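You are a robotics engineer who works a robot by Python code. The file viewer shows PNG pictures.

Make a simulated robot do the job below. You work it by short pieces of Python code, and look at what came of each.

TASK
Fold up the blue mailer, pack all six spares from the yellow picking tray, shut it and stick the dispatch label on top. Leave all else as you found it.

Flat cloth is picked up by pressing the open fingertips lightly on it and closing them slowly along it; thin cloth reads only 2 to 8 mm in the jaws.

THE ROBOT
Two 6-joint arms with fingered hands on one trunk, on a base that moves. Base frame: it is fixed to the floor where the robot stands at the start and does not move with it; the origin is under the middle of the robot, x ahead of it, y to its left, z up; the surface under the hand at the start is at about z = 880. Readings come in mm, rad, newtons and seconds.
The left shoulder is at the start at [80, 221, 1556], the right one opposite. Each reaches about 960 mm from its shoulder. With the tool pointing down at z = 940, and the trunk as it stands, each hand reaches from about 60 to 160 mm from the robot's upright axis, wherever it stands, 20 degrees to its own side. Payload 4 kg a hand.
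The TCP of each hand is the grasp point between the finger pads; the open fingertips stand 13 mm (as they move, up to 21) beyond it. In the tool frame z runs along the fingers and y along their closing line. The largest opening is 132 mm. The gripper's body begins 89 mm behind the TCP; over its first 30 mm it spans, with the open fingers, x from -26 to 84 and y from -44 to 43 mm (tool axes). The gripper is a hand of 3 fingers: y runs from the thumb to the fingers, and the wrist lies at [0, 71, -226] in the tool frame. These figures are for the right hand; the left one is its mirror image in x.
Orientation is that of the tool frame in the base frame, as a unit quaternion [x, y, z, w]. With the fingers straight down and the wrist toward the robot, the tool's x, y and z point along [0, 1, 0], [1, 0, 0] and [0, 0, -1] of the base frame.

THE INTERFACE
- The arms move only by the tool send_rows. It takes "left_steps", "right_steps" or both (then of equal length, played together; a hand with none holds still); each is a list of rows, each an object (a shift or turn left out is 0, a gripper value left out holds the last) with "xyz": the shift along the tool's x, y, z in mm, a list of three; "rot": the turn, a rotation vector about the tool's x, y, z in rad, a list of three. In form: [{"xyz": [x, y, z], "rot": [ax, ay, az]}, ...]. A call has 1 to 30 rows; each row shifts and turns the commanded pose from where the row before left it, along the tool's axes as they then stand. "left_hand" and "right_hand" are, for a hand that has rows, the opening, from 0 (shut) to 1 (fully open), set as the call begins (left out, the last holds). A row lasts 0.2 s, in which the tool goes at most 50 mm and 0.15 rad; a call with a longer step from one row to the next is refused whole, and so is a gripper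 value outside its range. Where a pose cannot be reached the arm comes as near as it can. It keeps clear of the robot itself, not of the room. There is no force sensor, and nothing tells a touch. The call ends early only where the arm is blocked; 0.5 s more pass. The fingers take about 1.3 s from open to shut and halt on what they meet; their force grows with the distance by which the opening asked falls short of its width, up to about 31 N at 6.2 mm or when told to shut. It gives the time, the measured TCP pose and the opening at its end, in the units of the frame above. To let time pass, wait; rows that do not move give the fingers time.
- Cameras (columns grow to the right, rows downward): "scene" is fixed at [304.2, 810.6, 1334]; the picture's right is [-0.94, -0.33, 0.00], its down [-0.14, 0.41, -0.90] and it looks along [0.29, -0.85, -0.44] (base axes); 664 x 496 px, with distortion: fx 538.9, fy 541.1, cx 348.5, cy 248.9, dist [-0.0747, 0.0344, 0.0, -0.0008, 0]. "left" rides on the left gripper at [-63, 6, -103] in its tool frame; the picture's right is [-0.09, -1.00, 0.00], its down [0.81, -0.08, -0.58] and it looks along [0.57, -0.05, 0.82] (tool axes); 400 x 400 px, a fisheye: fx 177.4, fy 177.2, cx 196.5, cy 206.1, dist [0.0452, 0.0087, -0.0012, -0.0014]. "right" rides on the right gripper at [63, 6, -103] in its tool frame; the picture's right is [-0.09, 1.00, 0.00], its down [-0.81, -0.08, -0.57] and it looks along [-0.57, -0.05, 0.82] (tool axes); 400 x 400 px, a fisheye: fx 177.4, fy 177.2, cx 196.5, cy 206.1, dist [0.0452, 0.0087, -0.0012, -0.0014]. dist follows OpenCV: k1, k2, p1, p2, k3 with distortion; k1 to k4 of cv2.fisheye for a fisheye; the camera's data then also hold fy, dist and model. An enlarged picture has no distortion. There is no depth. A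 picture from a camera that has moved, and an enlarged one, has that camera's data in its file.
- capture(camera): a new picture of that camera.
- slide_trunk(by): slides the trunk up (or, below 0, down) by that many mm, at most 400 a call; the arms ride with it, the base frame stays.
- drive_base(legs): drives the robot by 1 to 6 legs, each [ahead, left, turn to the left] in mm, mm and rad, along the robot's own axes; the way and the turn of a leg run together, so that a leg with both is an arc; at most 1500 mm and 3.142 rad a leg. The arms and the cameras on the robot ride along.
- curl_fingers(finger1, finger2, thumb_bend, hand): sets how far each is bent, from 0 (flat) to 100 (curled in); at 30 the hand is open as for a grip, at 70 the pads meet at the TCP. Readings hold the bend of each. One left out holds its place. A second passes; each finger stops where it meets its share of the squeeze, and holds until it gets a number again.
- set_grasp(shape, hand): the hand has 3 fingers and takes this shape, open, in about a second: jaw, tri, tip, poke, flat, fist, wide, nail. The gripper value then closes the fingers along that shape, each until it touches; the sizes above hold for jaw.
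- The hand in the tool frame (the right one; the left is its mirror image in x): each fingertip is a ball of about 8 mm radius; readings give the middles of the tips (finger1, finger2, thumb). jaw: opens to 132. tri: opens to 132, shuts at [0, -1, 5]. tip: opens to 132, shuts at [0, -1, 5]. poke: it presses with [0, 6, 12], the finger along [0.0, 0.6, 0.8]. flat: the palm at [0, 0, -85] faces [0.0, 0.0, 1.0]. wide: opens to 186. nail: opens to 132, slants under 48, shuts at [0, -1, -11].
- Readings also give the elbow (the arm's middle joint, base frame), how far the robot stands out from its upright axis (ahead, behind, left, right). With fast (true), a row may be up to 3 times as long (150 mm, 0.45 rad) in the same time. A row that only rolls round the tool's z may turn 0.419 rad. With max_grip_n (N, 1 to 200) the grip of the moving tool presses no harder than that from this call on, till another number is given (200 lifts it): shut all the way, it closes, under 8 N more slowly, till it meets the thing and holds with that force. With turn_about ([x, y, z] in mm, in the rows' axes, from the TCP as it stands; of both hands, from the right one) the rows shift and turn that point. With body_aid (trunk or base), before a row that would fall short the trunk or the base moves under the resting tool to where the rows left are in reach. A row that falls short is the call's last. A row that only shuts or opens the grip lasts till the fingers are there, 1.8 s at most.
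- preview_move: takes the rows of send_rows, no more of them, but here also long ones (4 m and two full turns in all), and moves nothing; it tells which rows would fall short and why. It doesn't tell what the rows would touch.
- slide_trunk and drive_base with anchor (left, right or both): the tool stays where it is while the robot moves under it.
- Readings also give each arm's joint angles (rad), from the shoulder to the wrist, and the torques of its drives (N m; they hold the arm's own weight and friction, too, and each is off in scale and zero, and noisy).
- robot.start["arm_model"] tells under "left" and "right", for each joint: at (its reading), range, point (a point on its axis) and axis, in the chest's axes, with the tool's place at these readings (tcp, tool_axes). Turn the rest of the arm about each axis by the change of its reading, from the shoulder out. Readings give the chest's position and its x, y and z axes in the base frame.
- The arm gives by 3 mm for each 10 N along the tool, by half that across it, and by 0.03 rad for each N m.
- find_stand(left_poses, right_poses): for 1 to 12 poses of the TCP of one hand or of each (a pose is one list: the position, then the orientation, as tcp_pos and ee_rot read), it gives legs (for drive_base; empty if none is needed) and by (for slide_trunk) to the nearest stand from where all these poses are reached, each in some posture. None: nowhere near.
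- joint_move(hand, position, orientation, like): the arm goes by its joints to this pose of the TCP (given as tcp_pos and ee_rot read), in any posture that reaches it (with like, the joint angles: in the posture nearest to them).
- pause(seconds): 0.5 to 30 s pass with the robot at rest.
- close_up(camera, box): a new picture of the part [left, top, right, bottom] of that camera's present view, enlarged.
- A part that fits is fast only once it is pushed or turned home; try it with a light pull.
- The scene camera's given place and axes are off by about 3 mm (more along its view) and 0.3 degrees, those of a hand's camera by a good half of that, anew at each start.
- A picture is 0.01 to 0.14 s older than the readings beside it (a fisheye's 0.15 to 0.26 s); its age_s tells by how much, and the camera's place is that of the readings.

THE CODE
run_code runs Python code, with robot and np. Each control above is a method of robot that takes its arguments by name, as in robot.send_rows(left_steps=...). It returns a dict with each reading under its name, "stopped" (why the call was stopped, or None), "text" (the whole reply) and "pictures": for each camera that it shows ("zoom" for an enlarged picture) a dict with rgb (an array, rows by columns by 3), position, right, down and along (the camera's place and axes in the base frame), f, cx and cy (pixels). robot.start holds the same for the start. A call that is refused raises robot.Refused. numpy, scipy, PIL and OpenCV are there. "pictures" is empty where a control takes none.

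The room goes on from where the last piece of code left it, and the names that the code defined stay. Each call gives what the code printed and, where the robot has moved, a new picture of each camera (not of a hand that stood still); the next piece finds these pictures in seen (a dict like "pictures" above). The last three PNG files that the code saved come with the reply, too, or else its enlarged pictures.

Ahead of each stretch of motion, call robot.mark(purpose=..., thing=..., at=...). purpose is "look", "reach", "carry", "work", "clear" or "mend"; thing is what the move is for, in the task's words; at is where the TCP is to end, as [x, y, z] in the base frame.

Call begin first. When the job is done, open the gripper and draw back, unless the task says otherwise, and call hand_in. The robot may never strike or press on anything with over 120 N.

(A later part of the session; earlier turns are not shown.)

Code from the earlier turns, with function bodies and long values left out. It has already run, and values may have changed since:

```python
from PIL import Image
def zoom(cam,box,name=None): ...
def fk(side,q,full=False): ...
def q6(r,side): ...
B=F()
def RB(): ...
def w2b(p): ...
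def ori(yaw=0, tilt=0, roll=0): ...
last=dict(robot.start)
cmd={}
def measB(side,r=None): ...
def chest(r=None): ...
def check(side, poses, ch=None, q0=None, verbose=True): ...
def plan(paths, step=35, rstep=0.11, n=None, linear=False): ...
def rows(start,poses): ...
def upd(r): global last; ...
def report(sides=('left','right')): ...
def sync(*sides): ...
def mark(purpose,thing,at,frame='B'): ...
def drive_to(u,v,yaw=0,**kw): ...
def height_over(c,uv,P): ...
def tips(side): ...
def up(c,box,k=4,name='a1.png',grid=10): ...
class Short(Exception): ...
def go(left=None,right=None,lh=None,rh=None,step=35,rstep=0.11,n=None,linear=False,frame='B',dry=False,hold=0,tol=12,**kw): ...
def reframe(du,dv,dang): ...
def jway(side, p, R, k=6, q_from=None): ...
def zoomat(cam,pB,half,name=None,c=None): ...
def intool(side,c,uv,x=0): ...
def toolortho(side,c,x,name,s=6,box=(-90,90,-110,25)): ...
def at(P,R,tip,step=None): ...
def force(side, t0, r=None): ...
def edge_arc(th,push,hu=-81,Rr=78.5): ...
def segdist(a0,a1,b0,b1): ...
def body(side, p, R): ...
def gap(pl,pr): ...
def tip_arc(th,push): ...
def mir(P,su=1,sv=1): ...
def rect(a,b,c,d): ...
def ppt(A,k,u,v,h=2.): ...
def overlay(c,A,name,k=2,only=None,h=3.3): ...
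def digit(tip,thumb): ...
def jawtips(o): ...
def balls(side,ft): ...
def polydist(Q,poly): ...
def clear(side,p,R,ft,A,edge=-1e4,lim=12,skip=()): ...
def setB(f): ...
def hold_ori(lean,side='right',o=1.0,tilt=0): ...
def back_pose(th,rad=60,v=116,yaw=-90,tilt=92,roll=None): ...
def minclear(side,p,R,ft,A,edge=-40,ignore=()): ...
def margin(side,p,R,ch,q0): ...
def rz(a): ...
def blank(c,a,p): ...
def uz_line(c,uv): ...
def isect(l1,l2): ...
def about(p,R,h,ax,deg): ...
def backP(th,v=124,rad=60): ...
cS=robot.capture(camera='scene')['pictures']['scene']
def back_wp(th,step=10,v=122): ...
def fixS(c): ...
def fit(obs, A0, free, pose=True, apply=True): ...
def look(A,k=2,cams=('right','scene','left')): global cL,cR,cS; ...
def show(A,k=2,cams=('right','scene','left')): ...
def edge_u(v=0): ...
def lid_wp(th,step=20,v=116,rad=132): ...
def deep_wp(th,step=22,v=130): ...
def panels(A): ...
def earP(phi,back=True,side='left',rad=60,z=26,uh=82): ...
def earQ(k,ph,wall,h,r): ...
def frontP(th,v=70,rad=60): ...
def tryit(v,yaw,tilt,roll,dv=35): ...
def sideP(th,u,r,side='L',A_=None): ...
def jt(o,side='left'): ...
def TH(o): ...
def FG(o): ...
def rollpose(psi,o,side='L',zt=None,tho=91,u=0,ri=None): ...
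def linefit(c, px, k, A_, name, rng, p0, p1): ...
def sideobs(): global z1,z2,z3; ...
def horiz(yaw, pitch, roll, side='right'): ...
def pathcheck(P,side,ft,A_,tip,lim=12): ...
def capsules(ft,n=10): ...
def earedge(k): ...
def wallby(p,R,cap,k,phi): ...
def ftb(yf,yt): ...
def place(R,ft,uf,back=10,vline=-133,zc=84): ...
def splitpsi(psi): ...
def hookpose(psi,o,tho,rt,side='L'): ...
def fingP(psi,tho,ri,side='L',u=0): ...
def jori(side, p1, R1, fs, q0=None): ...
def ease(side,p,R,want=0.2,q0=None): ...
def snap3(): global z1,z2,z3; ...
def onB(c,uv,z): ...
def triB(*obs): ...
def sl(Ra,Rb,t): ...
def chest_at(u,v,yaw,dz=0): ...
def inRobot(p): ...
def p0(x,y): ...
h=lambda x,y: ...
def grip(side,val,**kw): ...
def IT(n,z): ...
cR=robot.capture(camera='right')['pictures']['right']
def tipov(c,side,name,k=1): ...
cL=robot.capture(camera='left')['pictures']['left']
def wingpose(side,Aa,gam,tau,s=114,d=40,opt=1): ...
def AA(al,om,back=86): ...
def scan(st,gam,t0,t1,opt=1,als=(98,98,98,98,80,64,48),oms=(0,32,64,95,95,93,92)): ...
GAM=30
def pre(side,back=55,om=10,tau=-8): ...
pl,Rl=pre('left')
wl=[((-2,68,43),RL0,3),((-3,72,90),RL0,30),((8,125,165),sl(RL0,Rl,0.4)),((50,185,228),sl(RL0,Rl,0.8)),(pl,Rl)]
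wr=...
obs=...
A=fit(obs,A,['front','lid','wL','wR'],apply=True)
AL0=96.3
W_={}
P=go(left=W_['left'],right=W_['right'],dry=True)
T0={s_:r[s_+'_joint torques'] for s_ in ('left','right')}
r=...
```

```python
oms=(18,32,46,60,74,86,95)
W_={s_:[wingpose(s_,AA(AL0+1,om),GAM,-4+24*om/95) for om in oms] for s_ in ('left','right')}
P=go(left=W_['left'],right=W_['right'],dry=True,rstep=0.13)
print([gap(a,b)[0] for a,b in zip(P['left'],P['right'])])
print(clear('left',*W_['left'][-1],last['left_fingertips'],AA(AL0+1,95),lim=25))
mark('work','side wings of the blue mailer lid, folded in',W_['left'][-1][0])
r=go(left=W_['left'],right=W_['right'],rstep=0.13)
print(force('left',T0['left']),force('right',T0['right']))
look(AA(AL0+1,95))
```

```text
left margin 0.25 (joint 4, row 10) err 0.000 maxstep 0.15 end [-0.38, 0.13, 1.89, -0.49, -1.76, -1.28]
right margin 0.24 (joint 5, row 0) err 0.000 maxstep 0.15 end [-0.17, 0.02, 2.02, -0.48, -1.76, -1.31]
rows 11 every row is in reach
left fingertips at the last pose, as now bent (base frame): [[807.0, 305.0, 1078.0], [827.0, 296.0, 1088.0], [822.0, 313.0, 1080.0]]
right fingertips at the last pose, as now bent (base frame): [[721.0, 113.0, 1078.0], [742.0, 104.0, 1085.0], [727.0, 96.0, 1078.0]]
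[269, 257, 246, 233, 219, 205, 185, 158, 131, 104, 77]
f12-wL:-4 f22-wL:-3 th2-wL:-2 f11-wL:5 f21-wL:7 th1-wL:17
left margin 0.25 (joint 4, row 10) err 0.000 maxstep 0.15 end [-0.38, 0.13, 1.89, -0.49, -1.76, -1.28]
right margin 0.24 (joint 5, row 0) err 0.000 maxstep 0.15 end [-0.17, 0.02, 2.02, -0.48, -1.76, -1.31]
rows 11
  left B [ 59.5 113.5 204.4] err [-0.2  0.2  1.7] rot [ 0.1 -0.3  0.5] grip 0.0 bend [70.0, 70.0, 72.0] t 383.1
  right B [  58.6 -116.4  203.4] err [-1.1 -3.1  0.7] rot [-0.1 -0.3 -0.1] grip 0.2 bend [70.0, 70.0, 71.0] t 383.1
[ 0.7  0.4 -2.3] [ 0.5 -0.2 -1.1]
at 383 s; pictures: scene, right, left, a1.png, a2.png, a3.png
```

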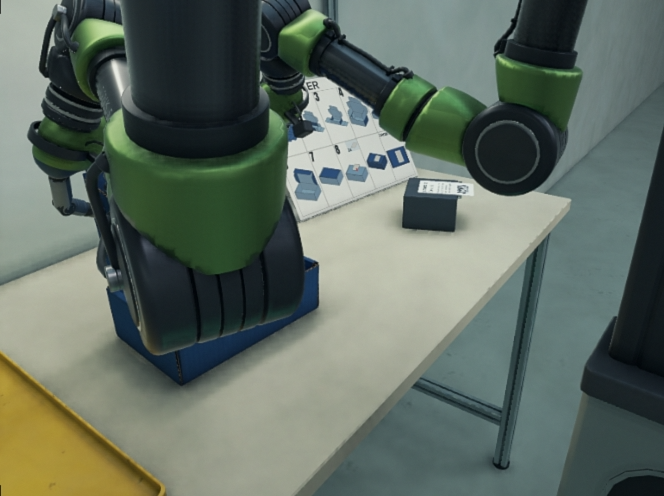

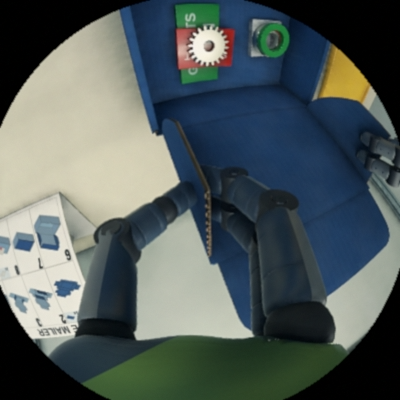

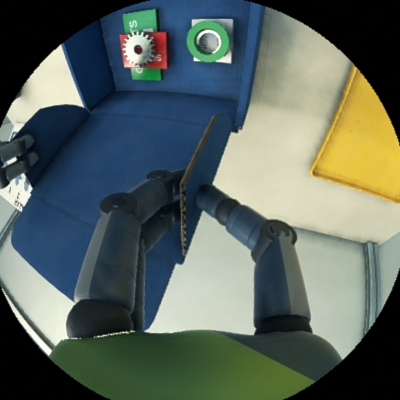

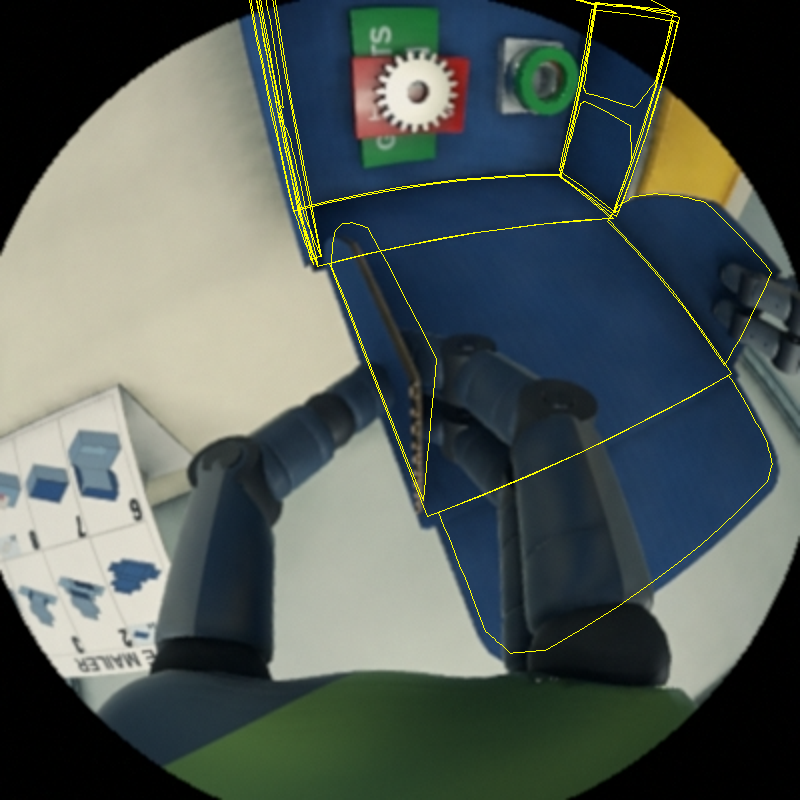

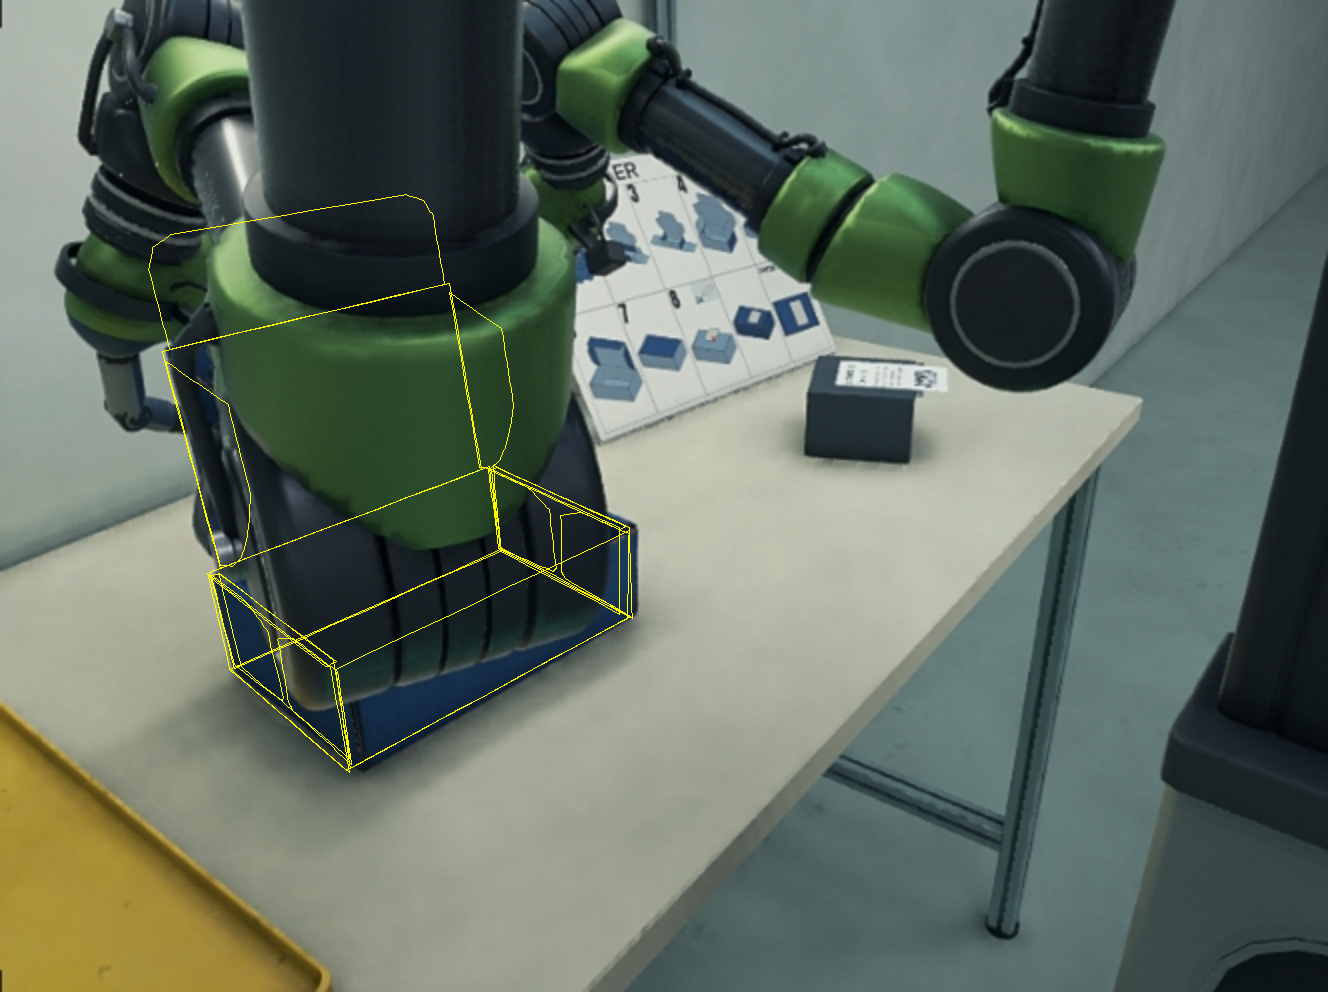

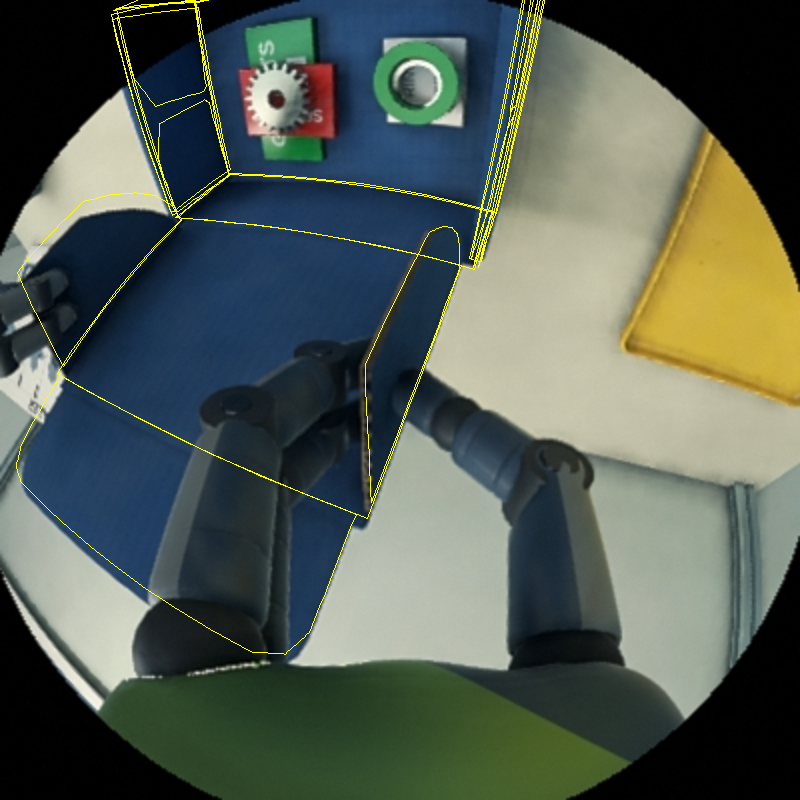

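```python
z1=zoom('right',[130,85,240,275],'z1.png')
z2=zoom('left',[160,85,270,275],'z2.png')
z3=zoom('scene',[90,250,330,400],'z3.png')
```

```text
at 383 s; pictures: z1.png, z2.png, z3.png
```

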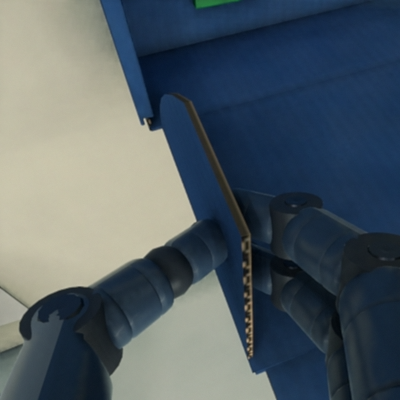

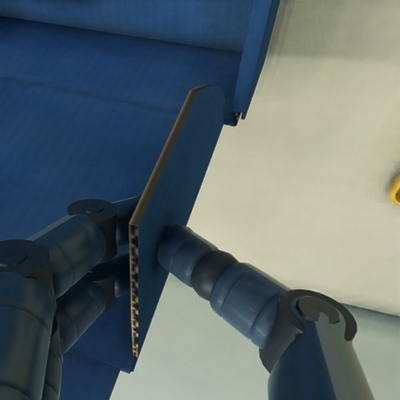

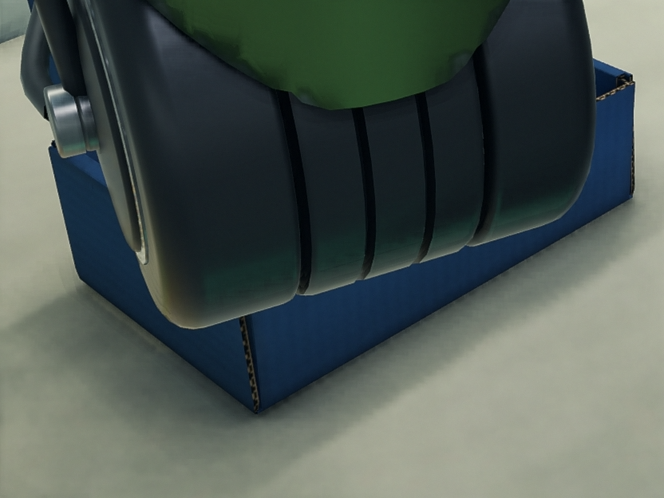

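```python
obs=[(z1,1,(246,236),'wR',287,-186,1.5),(z1,1,(251,358),'wR',310,-116,1.5),(z1,1,(256,373),'lid',317,-115,0),(z1,1,(143,124),'oR',81,-206,0),(z1,1,(188,99),'wR',227,-186,1.5),
 (z2,1,(133,226),'wL',287,186,1.5),(z2,1,(135,356),'wL',310,116,1.5),(z2,1,(131,373),'lid',317,115,0),(z2,1,(244,119),'oL',81,206,0),(z2,1,(190,90),'wL',227,186,1.5),
 (z3,1,(257,412),'oL',-81,127,0),(z3,1,(632,197),'oR',-81,-127,0),(z3,1,(80,279),'oL',81,127,0),(z3,1,(635,83),'front',-160,-123,0)]
A1=fit(obs,AA(AL0+1,95),['back','lid','wL','wR','front'],apply=False)
for s_,k in (('left','wL'),('right','wR')):
    Rp,t=panels(A1)[k];print(s_,(tips(s_)-t)@Rp)
```

```text
pose [-2.  -4.1  1.7] {'back': 83.3, 'lid': -1.8, 'beL': 90, 'wL': 93.5, 'front': 84.4, 'feL': 90, 'oL': 90, 'sL': 90, 'iL': 90, 'feR': 90, 'beR': 90, 'oR': 90, 'sR': 90, 'iR': 90, 'wR': 94.1} res [0.5 4.3 4.3 0.9 1.7 0.7 5.6 6.1 2.4 0.4 3.5 2.7 1.7 0.2]
left [[269.2 172.5  10.2]
 [282.6 151.8   9. ]
 [274.4 161.6  -3.7]]
right [[ 269.7 -172.5    6.7]
 [ 280.1 -152.1    6.4]
 [ 273.  -161.3   -7.8]]
at 383 s; pictures: none, as the robot has not moved
```

```python
seq=[(90,95,86.5),(80,95,88),(70,94.5,89),(60,94,90),(50,93,90)]
off=np.array([-1.5,-1.5,-1.0])
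W_={s_:[(lambda p,R:(p+off,R))(*wingpose(s_,AA(al,om,bk),GAM,20)) for al,om,bk in seq] for s_ in ('left','right')}
P=go(left=W_['left'],right=W_['right'],dry=True,step=18,rstep=0.1)
print([gap(a,b)[0] for a,b in zip(P['left'],P['right'])])
print(clear('left',*W_['left'][-1],last['left_fingertips'],AA(50,93,90),lim=30))
mark('work','lid of the blue mailer, lowered with its wings inside',W_['left'][-1][0])
r=go(left=W_['left'],right=W_['right'],step=18,rstep=0.1)
print(force('left',T0['left']),force('right',T0['right']))
A=AA(50,93,90)
look(A)
```

```text
left margin 0.34 (joint 4, row 0) err 0.000 maxstep 0.20 end [-0.66, -0.43, 1.83, -1.27, -0.96, -0.12]
right margin 0.35 (joint 4, row 0) err 0.000 maxstep 0.21 end [-0.49, -0.55, 1.9, -1.31, -0.94, -0.07]
rows 9 every row is in reach
left fingertips at the last pose, as now bent (base frame): [[733.0, 336.0, 1013.0], [741.0, 334.0, 1035.0], [744.0, 346.0, 1023.0]]
right fingertips at the last pose, as now bent (base frame): [[647.0, 143.0, 1012.0], [655.0, 139.0, 1034.0], [647.0, 128.0, 1022.0]]
[77, 79, 81, 84, 90, 97, 107, 120, 134]
th2-wL:-5 f12-wL:-1 f22-wL:-1 f11-wL:8 f21-wL:9 th1-wL:14
left margin 0.34 (joint 4, row 0) err 0.000 maxstep 0.20 end [-0.66, -0.43, 1.83, -1.27, -0.96, -0.12]
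right margin 0.35 (joint 4, row 0) err 0.000 maxstep 0.21 end [-0.49, -0.55, 1.9, -1.31, -0.94, -0.07]
rows 9
  left B [-29.5 113.  148.3] err [-1.2 -0.2  5.3] rot [-0.2 -0.4  0.3] grip 0.0 bend [71.0, 70.0, 73.0] t 385.5
  right B [ -30.8 -119.   143. ] err [-2.5 -2.8  0. ] rot [0.2 0.  0.2] grip 0.2 bend [70.0, 70.0, 71.0] t 385.5
[34.4 -1.4 -9.5] [ 36.1   0.8 -18.7]
at 386 s; pictures: scene, right, left, a1.png, a2.png, a3.png
```

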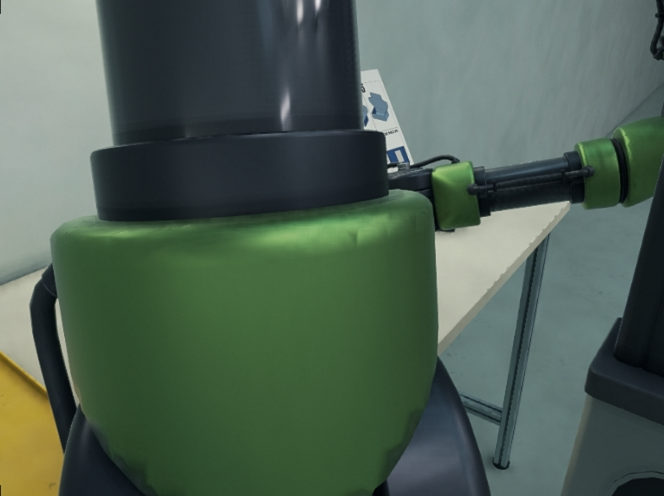

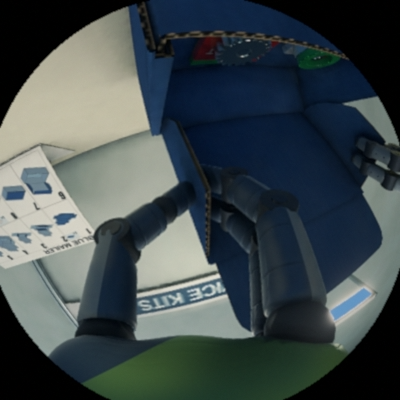

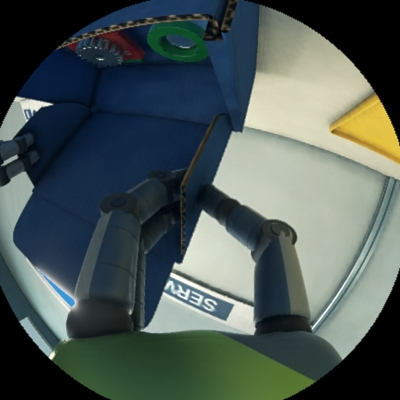

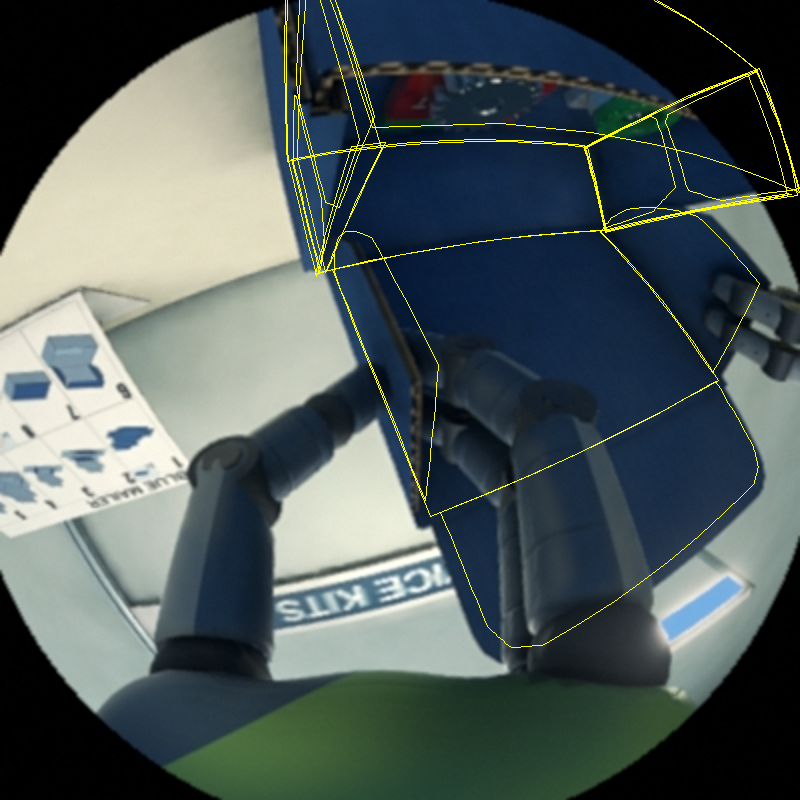

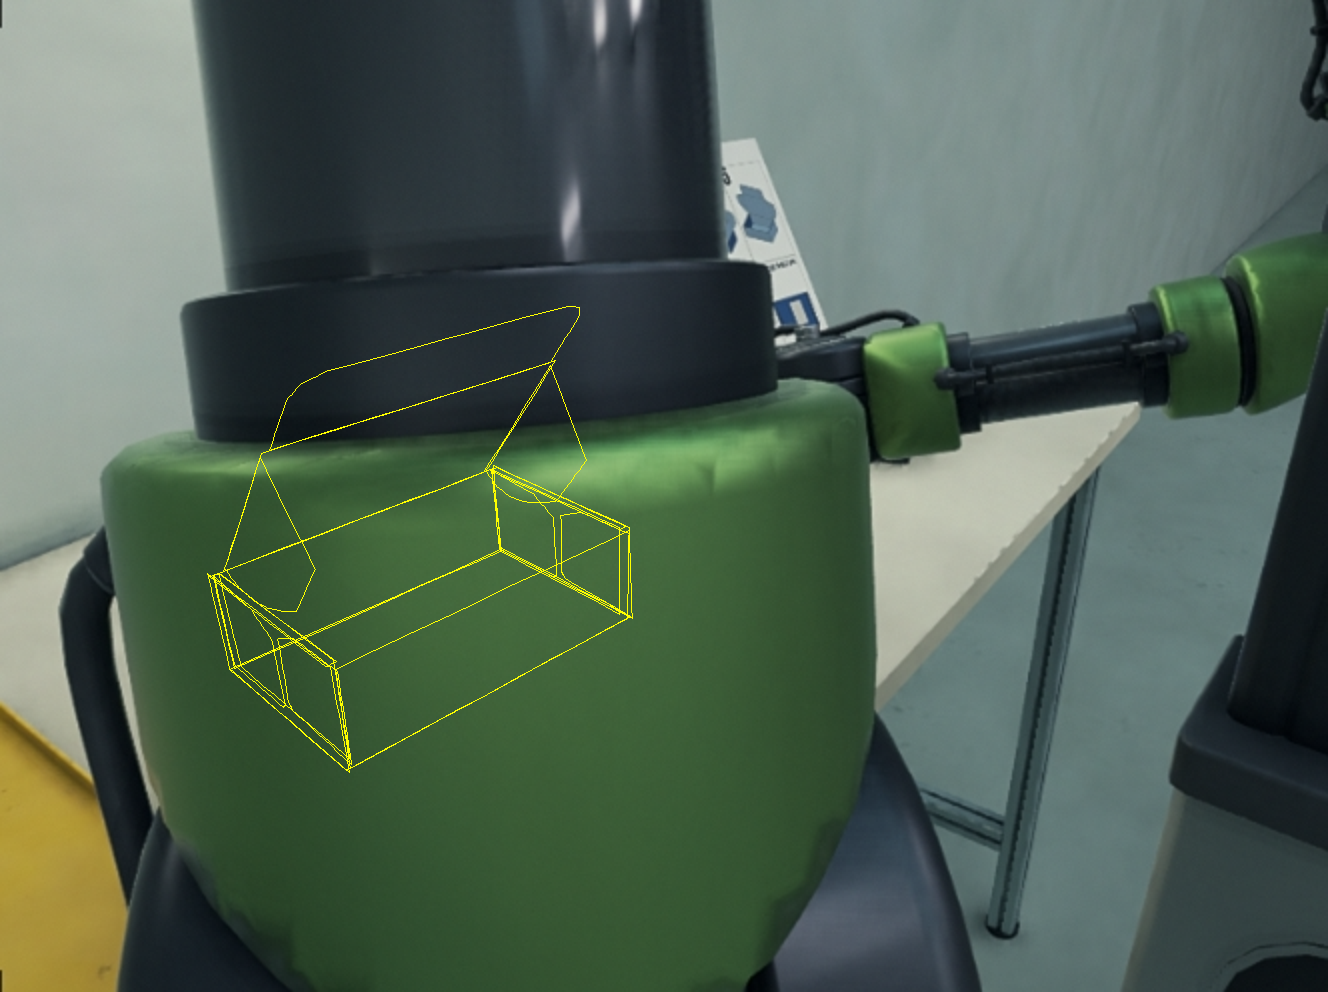

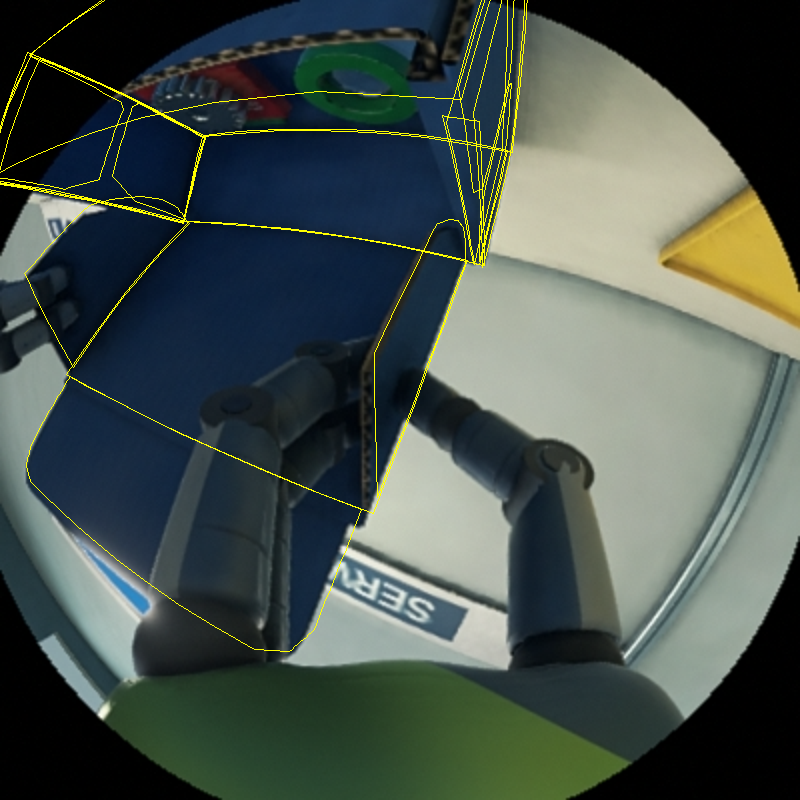

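```python
print(last['left_elbow'],last['right_elbow'])
z1=zoom('right',[115,0,245,150],'z1.png')
z2=zoom('left',[150,0,280,150],'z2.png')
cR2=cR;cL2=cL
Image.fromarray(np.hstack([cR['rgb'][:200],cL['rgb'][:200]])).resize((2000,500),Image.BICUBIC).save('z3.png')
```

```text
[360.3, 716.7, 1200.3] [118.2, 167.0, 1218.6]
at 386 s; pictures: z1.png, z2.png, z3.png
```

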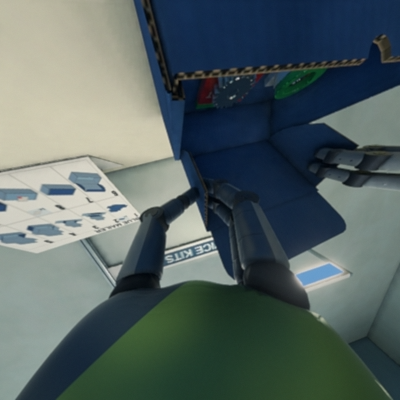

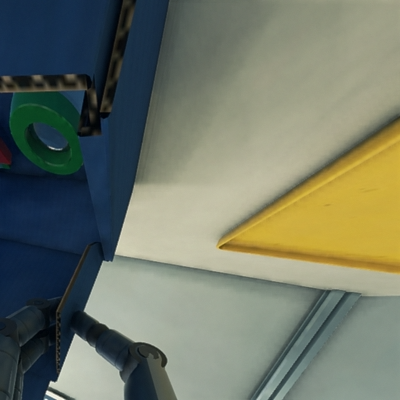

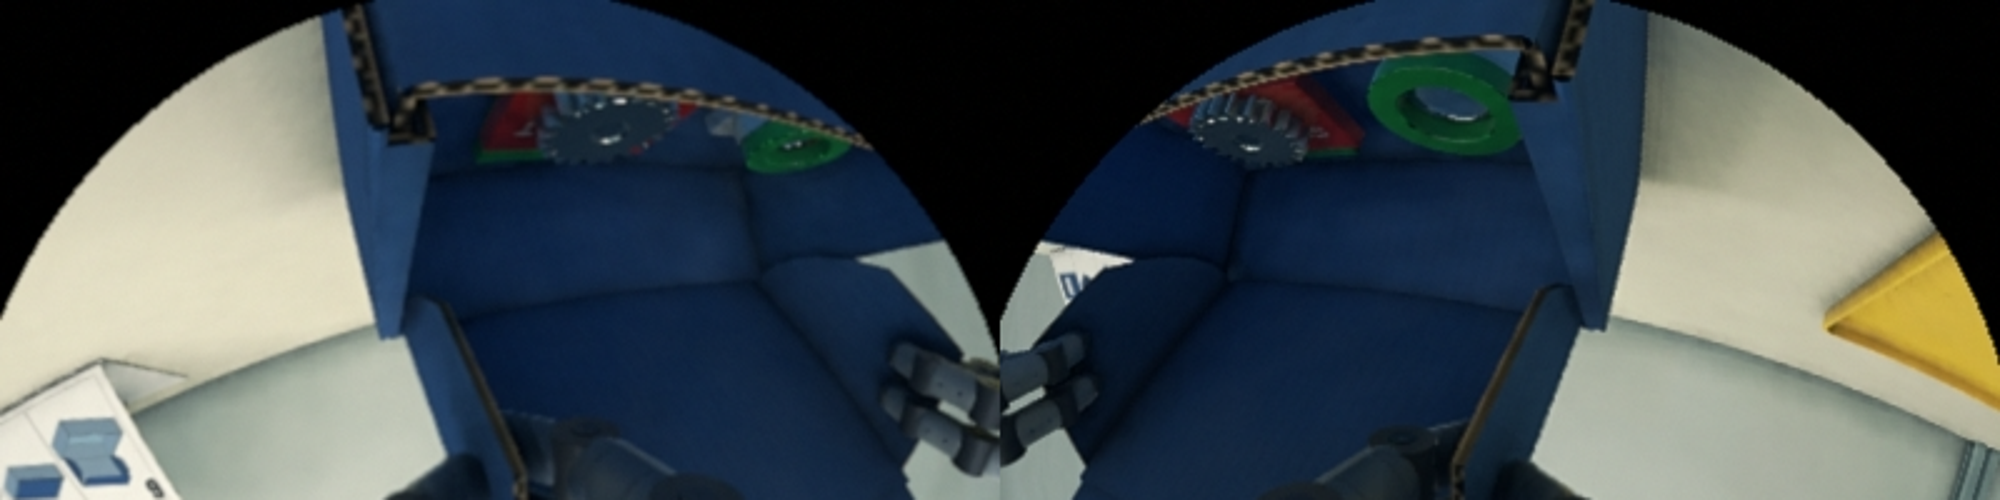

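```python
obs=[(cR,2.5,(405,88),'front',-160,-123,0),(cR,2.5,(381,124),'oR',-81,-206,1.5),(cR,2.5,(383,333),'oR',81,-206,0),(cR,2.5,(741,168),'base',79.5,119),(cR,2.5,(757,280),'lid',160,114),
 (cL,2.5,(532,40),'front',-160,123,0),(cL,2.5,(565,76),'oL',-81,206,1.5),(cL,2.5,(606,328),'oL',81,206,0),(cL,2.5,(243,172),'base',79.5,-119),(cL,2.5,(230,277),'lid',160,-114),
 (cR,2,(421,527),'lid',317,-115,0),(cL,2,(360,527),'lid',317,115,0),(cR,2,(417,385),'wR',287,-186,1.5),(cL,2,(364,373),'wL',287,186,1.5),(z1,1,(380,38),'front',-145,0,1.5)]
A1=fit(obs[:-1],{**A,'pivot':-83,'base':0},['base','back','lid','wL','wR','front'],apply=False)
show(A1,2,('right','left'))
```

```text
pose [-14.2  -4.1   1.1] {'back': 85.8, 'lid': 42.3, 'beL': 90, 'wL': 89.0, 'front': 87.7, 'feL': 90, 'oL': 90, 'sL': 90, 'iL': 90, 'feR': 90, 'beR': 90, 'oR': 90, 'sR': 90, 'iR': 90, 'wR': 91.2, 'pivot': -83, 'base': -0.1} res [4.7 4.2 4.3 3.1 2.4 2.6 2.2 1.1 6.7 2.6 0.6 2.  0.9 0.4]
at 386 s; pictures: a1.png, a2.png
```

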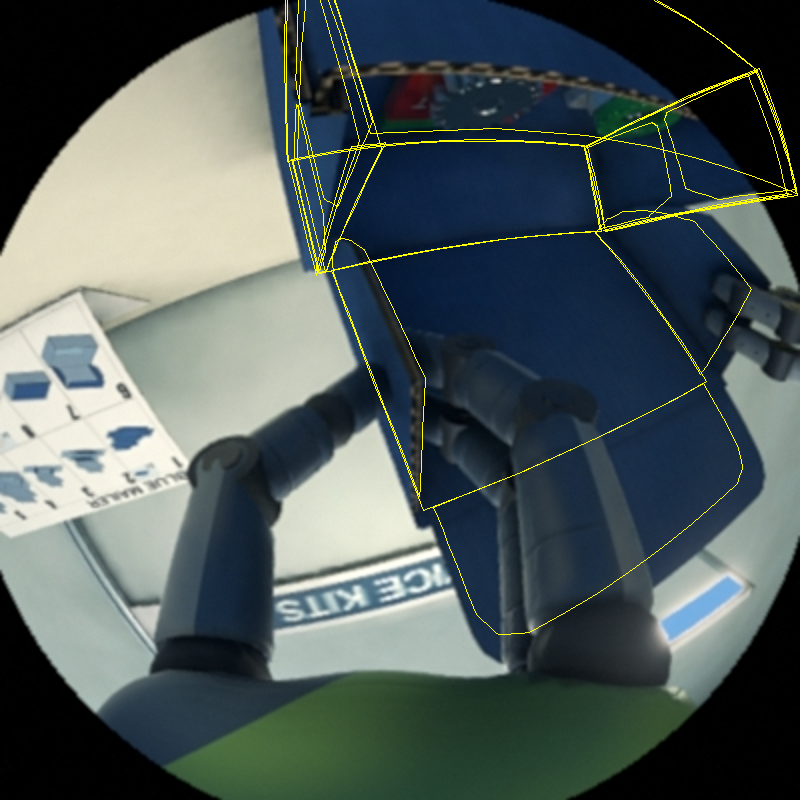

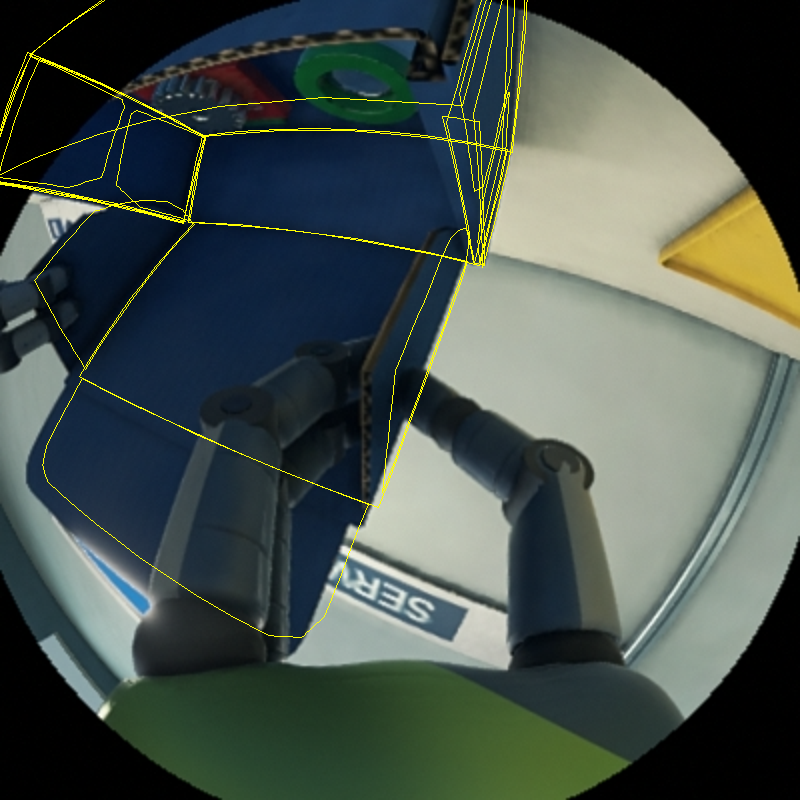

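```python
A=fit(obs[:-1],{**A,'pivot':-83,'base':0},['back','lid','wL','wR','front'],apply=True)
print(measB('left')[0],measB('right')[0],w2b([*last['robot x, y, heading'][:2],0]),np.degrees(last['robot x, y, heading'][2]-B.ang))
def AF(al,ph,back=87): return {**A,'back':back,'lid':180-al-back,'flap':ph,'wL':88,'wR':88}
FK=[[-12,4.5,4.5],[12,4.5,4.5],[0,-1,1]]
def touch(side,Aa,panel,u,v,R,ft=FK,gapmm=0.0):
    # TCP so that the nearest fingertip touches the outer face of the panel at (u,v)
    Rp,t=panels(Aa)[panel];n=-Rp[:,2];Q=Rp@np.array([u,v,0.])+t
    T=np.array(ft)@R.T;k=np.argmin(T@n)
    return Q+n*(8+gapmm)-T[k]
NB=balls('left',FK)
ch=chest();qL=q6(last,'left')
for al,ph,r_ in ((52,0,62),(52,25,60),(52,50,58),(48,80,56),(36,102,55),(25,104,50)):
    Aa=AF(al,ph);out=[]
    for yw in (-120,-100,-80,-60,-40):
        for tl in (30,45,60,75):
            for rl in (-20,0,20):
                R=ori(yw,tl,rl);p=touch('left',Aa,'flap',317+r_,0,R)
                c=minclear('left',p,R,NB,Aa,ignore=('f12','f22','th2'))
                m,_=margin('left',p,R,ch,np.array([-0.5,0,1.9,-0.5,-1.5,-1.0]))
                if c>4 and m>0.12: out.append((yw,tl,rl,round(c),round(float(m),2)))
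    print(al,ph,out)
```

```text
pose [-14.2  -4.1   1.1] {'back': 85.5, 'lid': 42.7, 'beL': 90, 'wL': 89.0, 'front': 87.9, 'feL': 90, 'oL': 90, 'sL': 90, 'iL': 90, 'feR': 90, 'beR': 90, 'oR': 90, 'sR': 90, 'iR': 90, 'wR': 91.2, 'pivot': -83, 'base': 0} res [4.7 4.1 4.7 3.5 2.8 2.6 2.3 1.  6.3 2.2 0.6 1.9 0.9 0.4]
[-13.  117.4 148.3] [ -18.8 -114.6  143. ] [-466.8   18.2 -880. ] 3.8338214309244045
52 0 [(-120, 30, 20, 8, 0.15), (-120, 45, 20, 10, 0.19), (-120, 60, 20, 11, 0.22), (-120, 75, 20, 9, 0.23), (-100, 45, 20, 10, 0.2), (-100, 60, 20, 10, 0.32), (-100, 75, 20, 7, 0.4)]
52 25 [(-120, 30, 20, 13, 0.2), (-120, 45, 20, 15, 0.24), (-120, 60, 20, 9, 0.26), (-100, 45, 20, 11, 0.26), (-80, 45, 20, 5, 0.23)]
52 50 [(-120, 30, 20, 13, 0.27), (-120, 45, 20, 5, 0.31), (-100, 30, 20, 12, 0.18), (-100, 45, 20, 5, 0.33), (-80, 45, 20, 5, 0.31), (-60, 45, 20, 4, 0.21), (-60, 60, -20, 4, 0.13), (-40, 60, -20, 9, 0.36)]
48 80 [(-100, 30, 20, 8, 0.31), (-80, 30, 20, 13, 0.16), (-80, 45, 20, 6, 0.42), (-60, 45, 0, 15, 0.15), (-60, 45, 20, 12, 0.34), (-60, 60, -20, 13, 0.24), (-60, 60, 0, 9, 0.45), (-60, 60, 20, 5, 0.43), (-60, 75, -20, 10, 0.54), (-60, 75, 0, 6, 0.53), (-40, 45, 0, 18, 0.16), (-40, 45, 20, 16, 0.17), (-40, 60, -20, 16, 0.46), (-40, 60, 0, 14, 0.42), (-40, 60, 20, 6, 0.46), (-40, 75, -20, 14, 0.51), (-40, 75, 0, 10, 0.49)]
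36 102 [(-100, 30, 20, 9, 0.46), (-80, 30, 20, 13, 0.3), (-80, 45, 0, 8, 0.26), (-80, 45, 20, 13, 0.55), (-80, 60, 0, 9, 0.48), (-80, 60, 20, 8, 0.62), (-80, 75, 0, 9, 0.65), (-60, 30, 20, 10, 0.13), (-60, 45, 0, 7, 0.3), (-60, 45, 20, 13, 0.48), (-60, 60, 0, 10, 0.59), (-60, 60, 20, 16, 0.58), (-60, 75, -20, 6, 0.65), (-60, 75, 0, 12, 0.69), (-60, 75, 20, 11, 0.68), (-40, 45, 0, 7, 0.31), (-40, 45, 20, 11, 0.3), (-40, 60, -20, 6, 0.6), (-40, 60, 0, 11, 0.56), (-40, 60, 20, 15, 0.61), (-40, 75, -20, 10, 0.67), (-40, 75, 0, 14, 0.64), (-40, 75, 20, 17, 0.68)]
25 104 [(-100, 30, 20, 8, 0.53), (-80, 30, 20, 9, 0.37), (-80, 45, 20, 9, 0.63), (-80, 60, 0, 4, 0.56), (-60, 30, 20, 5, 0.2), (-60, 45, 20, 9, 0.55), (-60, 60, 0, 5, 0.67), (-60, 60, 20, 7, 0.66), (-60, 75, 0, 7, 0.77), (-40, 45, 20, 7, 0.38), (-40, 60, 0, 6, 0.64), (-40, 60, 20, 11, 0.69), (-40, 75, -20, 6, 0.73), (-40, 75, 0, 10, 0.71), (-40, 75, 20, 7, 0.73)]
at 386 s; pictures: none, as the robot has not moved
```

```python
def camgap(side,Q):
    cp,C=chest();out=[]
    for q in Q:
        _,_,pts,_=fk(side,q,True);Pw=cp+pts@C.T;c=np.array([304.2,810.6,1334])
        out.append(min(segdist(Pw[i],Pw[i+1],c,c+1e-3) for i in range(len(Pw)-1) if np.linalg.norm(Pw[i+1]-Pw[i])>1))
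    return np.round(out)
p,R=w2b(cmd['left'][0]),RB().T@cmd['left'][1]
Rf0=ori(-108,45,20)
A=AF(52,0,85.5)
pc=touch('left',A,'flap',317+62,0,Rf0,gapmm=6);print(pc)
w1=[(p-6*R[:,2],R,5),(p-48*R[:,2],R,25),(np.array([-72,172,200]),sl(R,Rf0,0.25),35)]
w2=[(np.array([-66,168,262]),sl(R,Rf0,0.6)),(np.array([-48,95,290]),sl(R,Rf0,0.9)),(pc+[8,18,10],Rf0),(pc,Rf0,12)]
P=go(left=w1+w2,dry=True,step=40,rstep=0.14)
print(camgap('left',check('left',P['left'],verbose=False)))
pathcheck(P,'left',jt(0.25),A,np.zeros(3),lim=15)
```

```text
[-22.3   2.6 267.3]
left margin 0.13 (joint 2, row 7) err 0.000 maxstep 0.58 end [-0.38, 0.07, 2.09, 0.09, -1.81, -1.55]
rows 14 every row is in reach
left fingertips at the last pose, as now bent (base frame): [[669.0, 243.0, 1146.0], [686.0, 227.0, 1155.0], [687.0, 242.0, 1144.0]]
[143. 130. 108.  96. 121. 145. 168. 188. 209. 234. 251. 265. 266. 263.]
0 [-16. 119. 144.] f22-wL:12 f12-wL:14 136
1 [-34. 123. 149.] f22-wL:8 f12-wL:10 141
2 [-55. 136. 159.] f12-wL:13 158
3 [-67. 160. 179.]  190
4 [-72. 172. 202.]  209
5 [-70. 172. 226.]  218
6 [-68. 170. 250.]  228
7 [-65. 165. 267.]  233
8 [-60. 136. 282.]  219
9 [-49.  98. 290.] th2-flap:12 196
10 [-31.  58. 286.]  167
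11 [-15.  23. 278.]  143
12 [-14.  11. 273.]  132
13 [-22.   3. 267.] f12-flap:9 121
at 386 s; pictures: scene
```

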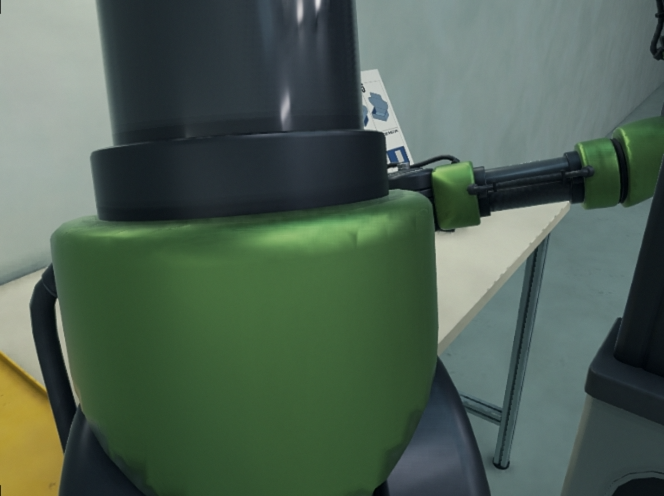

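```python
print(w2b([304.2,810.6,1334]))
w1=[(p-5*R[:,2],R,5),(p-34*R[:,2]+[0,3,-1],sl(R,Rf0,0.1),25),(np.array([-46,160,178]),sl(R,Rf0,0.38),35)]
w2=[(np.array([-40,168,235]),sl(R,Rf0,0.7)),(np.array([-28,110,284]),sl(R,Rf0,0.95)),(pc+[9,22,12],Rf0),(pc,Rf0,12)]
P=go(left=w1+w2,dry=True,step=40,rstep=0.14)
Q=check('left',P['left'],verbose=False);print(camgap('left',Q));print(np.round(Q,2).tolist())
pathcheck(P,'left',jt(0.25),A,np.zeros(3),lim=15)
```

```text
[-592.1  381.1  454. ]
left margin 0.14 (joint 4, row 9) err 0.000 maxstep 0.49 end [-0.38, 0.07, 2.09, 0.09, -1.81, -1.55]
rows 14 every row is in reach
left fingertips at the last pose, as now bent (base frame): [[669.0, 243.0, 1146.0], [685.0, 227.0, 1154.0], [687.0, 242.0, 1144.0]]
[143. 122. 117. 134. 156. 176. 196. 216. 240. 253. 262. 266. 265. 263.]
[[-0.67, -0.44, 1.84, -1.27, -0.96, -0.12], [-0.62, -0.52, 1.95, -1.16, -0.89, -0.26], [-0.45, -0.56, 2.05, -0.89, -0.76, -0.6], [-0.26, -0.55, 2.14, -0.49, -0.73, -1.09], [-0.12, -0.5, 2.21, -0.17, -0.87, -1.46], [-0.03, -0.42, 2.26, 0.0, -1.1, -1.68], [0.03, -0.31, 2.29, 0.1, -1.36, -1.8], [0.02, -0.18, 2.29, 0.14, -1.6, -1.83], [-0.07, -0.04, 2.26, 0.16, -1.81, -1.78], [-0.16, 0.02, 2.2, 0.15, -1.86, -1.71], [-0.28, 0.07, 2.13, 0.12, -1.86, -1.63], [-0.33, 0.09, 2.1, 0.11, -1.85, -1.59], [-0.36, 0.08, 2.09, 0.1, -1.83, -1.56], [-0.38, 0.07, 2.09, 0.09, -1.81, -1.55]]
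0 [-16. 119. 144.] f22-wL:12 f12-wL:14 136
1 [-38. 128. 150.] f12-wL:5 f22-wL:5 151
2 [-45. 142. 159.] f12-wL:8 f22-wL:10 168
3 [-46. 155. 170.]  185
4 [-45. 162. 184.]  197
5 [-42. 166. 204.]  208
6 [-40. 168. 228.]  221
7 [-38. 158. 254.]  226
8 [-31. 124. 281.]  213
9 [-23.  87. 284.]  188
10 [-15.  43. 281.]  157
11 [-14.  20. 278.]  141
12 [-17.   9. 273.]  130
13 [-22.   3. 267.] f12-flap:9 121
at 386 s; pictures: scene
```

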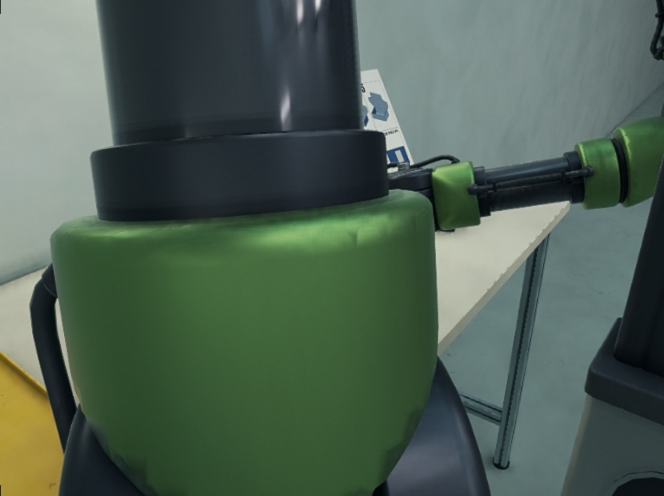

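```python
w1=[(p-5*R[:,2],R,5),(p-38*R[:,2]+[0,2,-1],sl(R,Rf0,0.1),25),(np.array([-50,160,180]),sl(R,Rf0,0.38),35),(np.array([-42,168,232]),sl(R,Rf0,0.7))]
w2=[(np.array([-28,110,284]),sl(R,Rf0,0.95)),(pc+[9,22,12],Rf0),(pc,Rf0,12)]
mark('reach','tuck flap of the blue mailer lid',pc)
r=go(left=w1,step=40,rstep=0.13,lh=0.25)
cLa=robot.capture(camera='left')['pictures']['left']
r=go(left=w2,step=40,rstep=0.13,lh=0,max_grip_n=200)
T0['left']=r['left_joint torques']
print(r['left_fingertips'],tips('left'))
look(A,cams=('right','left','scene'))
```

```text
left margin 0.28 (joint 2, row 7) err 0.000 maxstep 0.43 end [0.04, -0.28, 2.29, 0.12, -1.42, -1.82]
rows 8
  left B [-42.4 167.  233.1] err [-0.4 -1.   1.1] rot [ 0.2 -0.1  0. ] grip 33.6 bend [60.0, 60.0, 60.0] t 388.5
left margin 0.15 (joint 4, row 2) err 0.000 maxstep 0.17 end [-0.39, 0.07, 2.09, 0.09, -1.81, -1.55]
rows 7
  left B [-24.2   0.6 271.5] err [-1.8 -2.   4.2] rot [-0.1 -0.4 -0. ] grip 0.0 bend [71.0, 72.0, 72.0] t 390.5
[[-12.6, 5.8, 3.4], [12.5, 3.9, 4.7], [-0.2, -4.2, 1.8]] [[-38.   -1.8 268.7]
 [-14.7  -8.9 275.3]
 [-22.4   1.8 267.5]]
at 391 s; pictures: scene, left, a1.png, a2.png, a3.png
```

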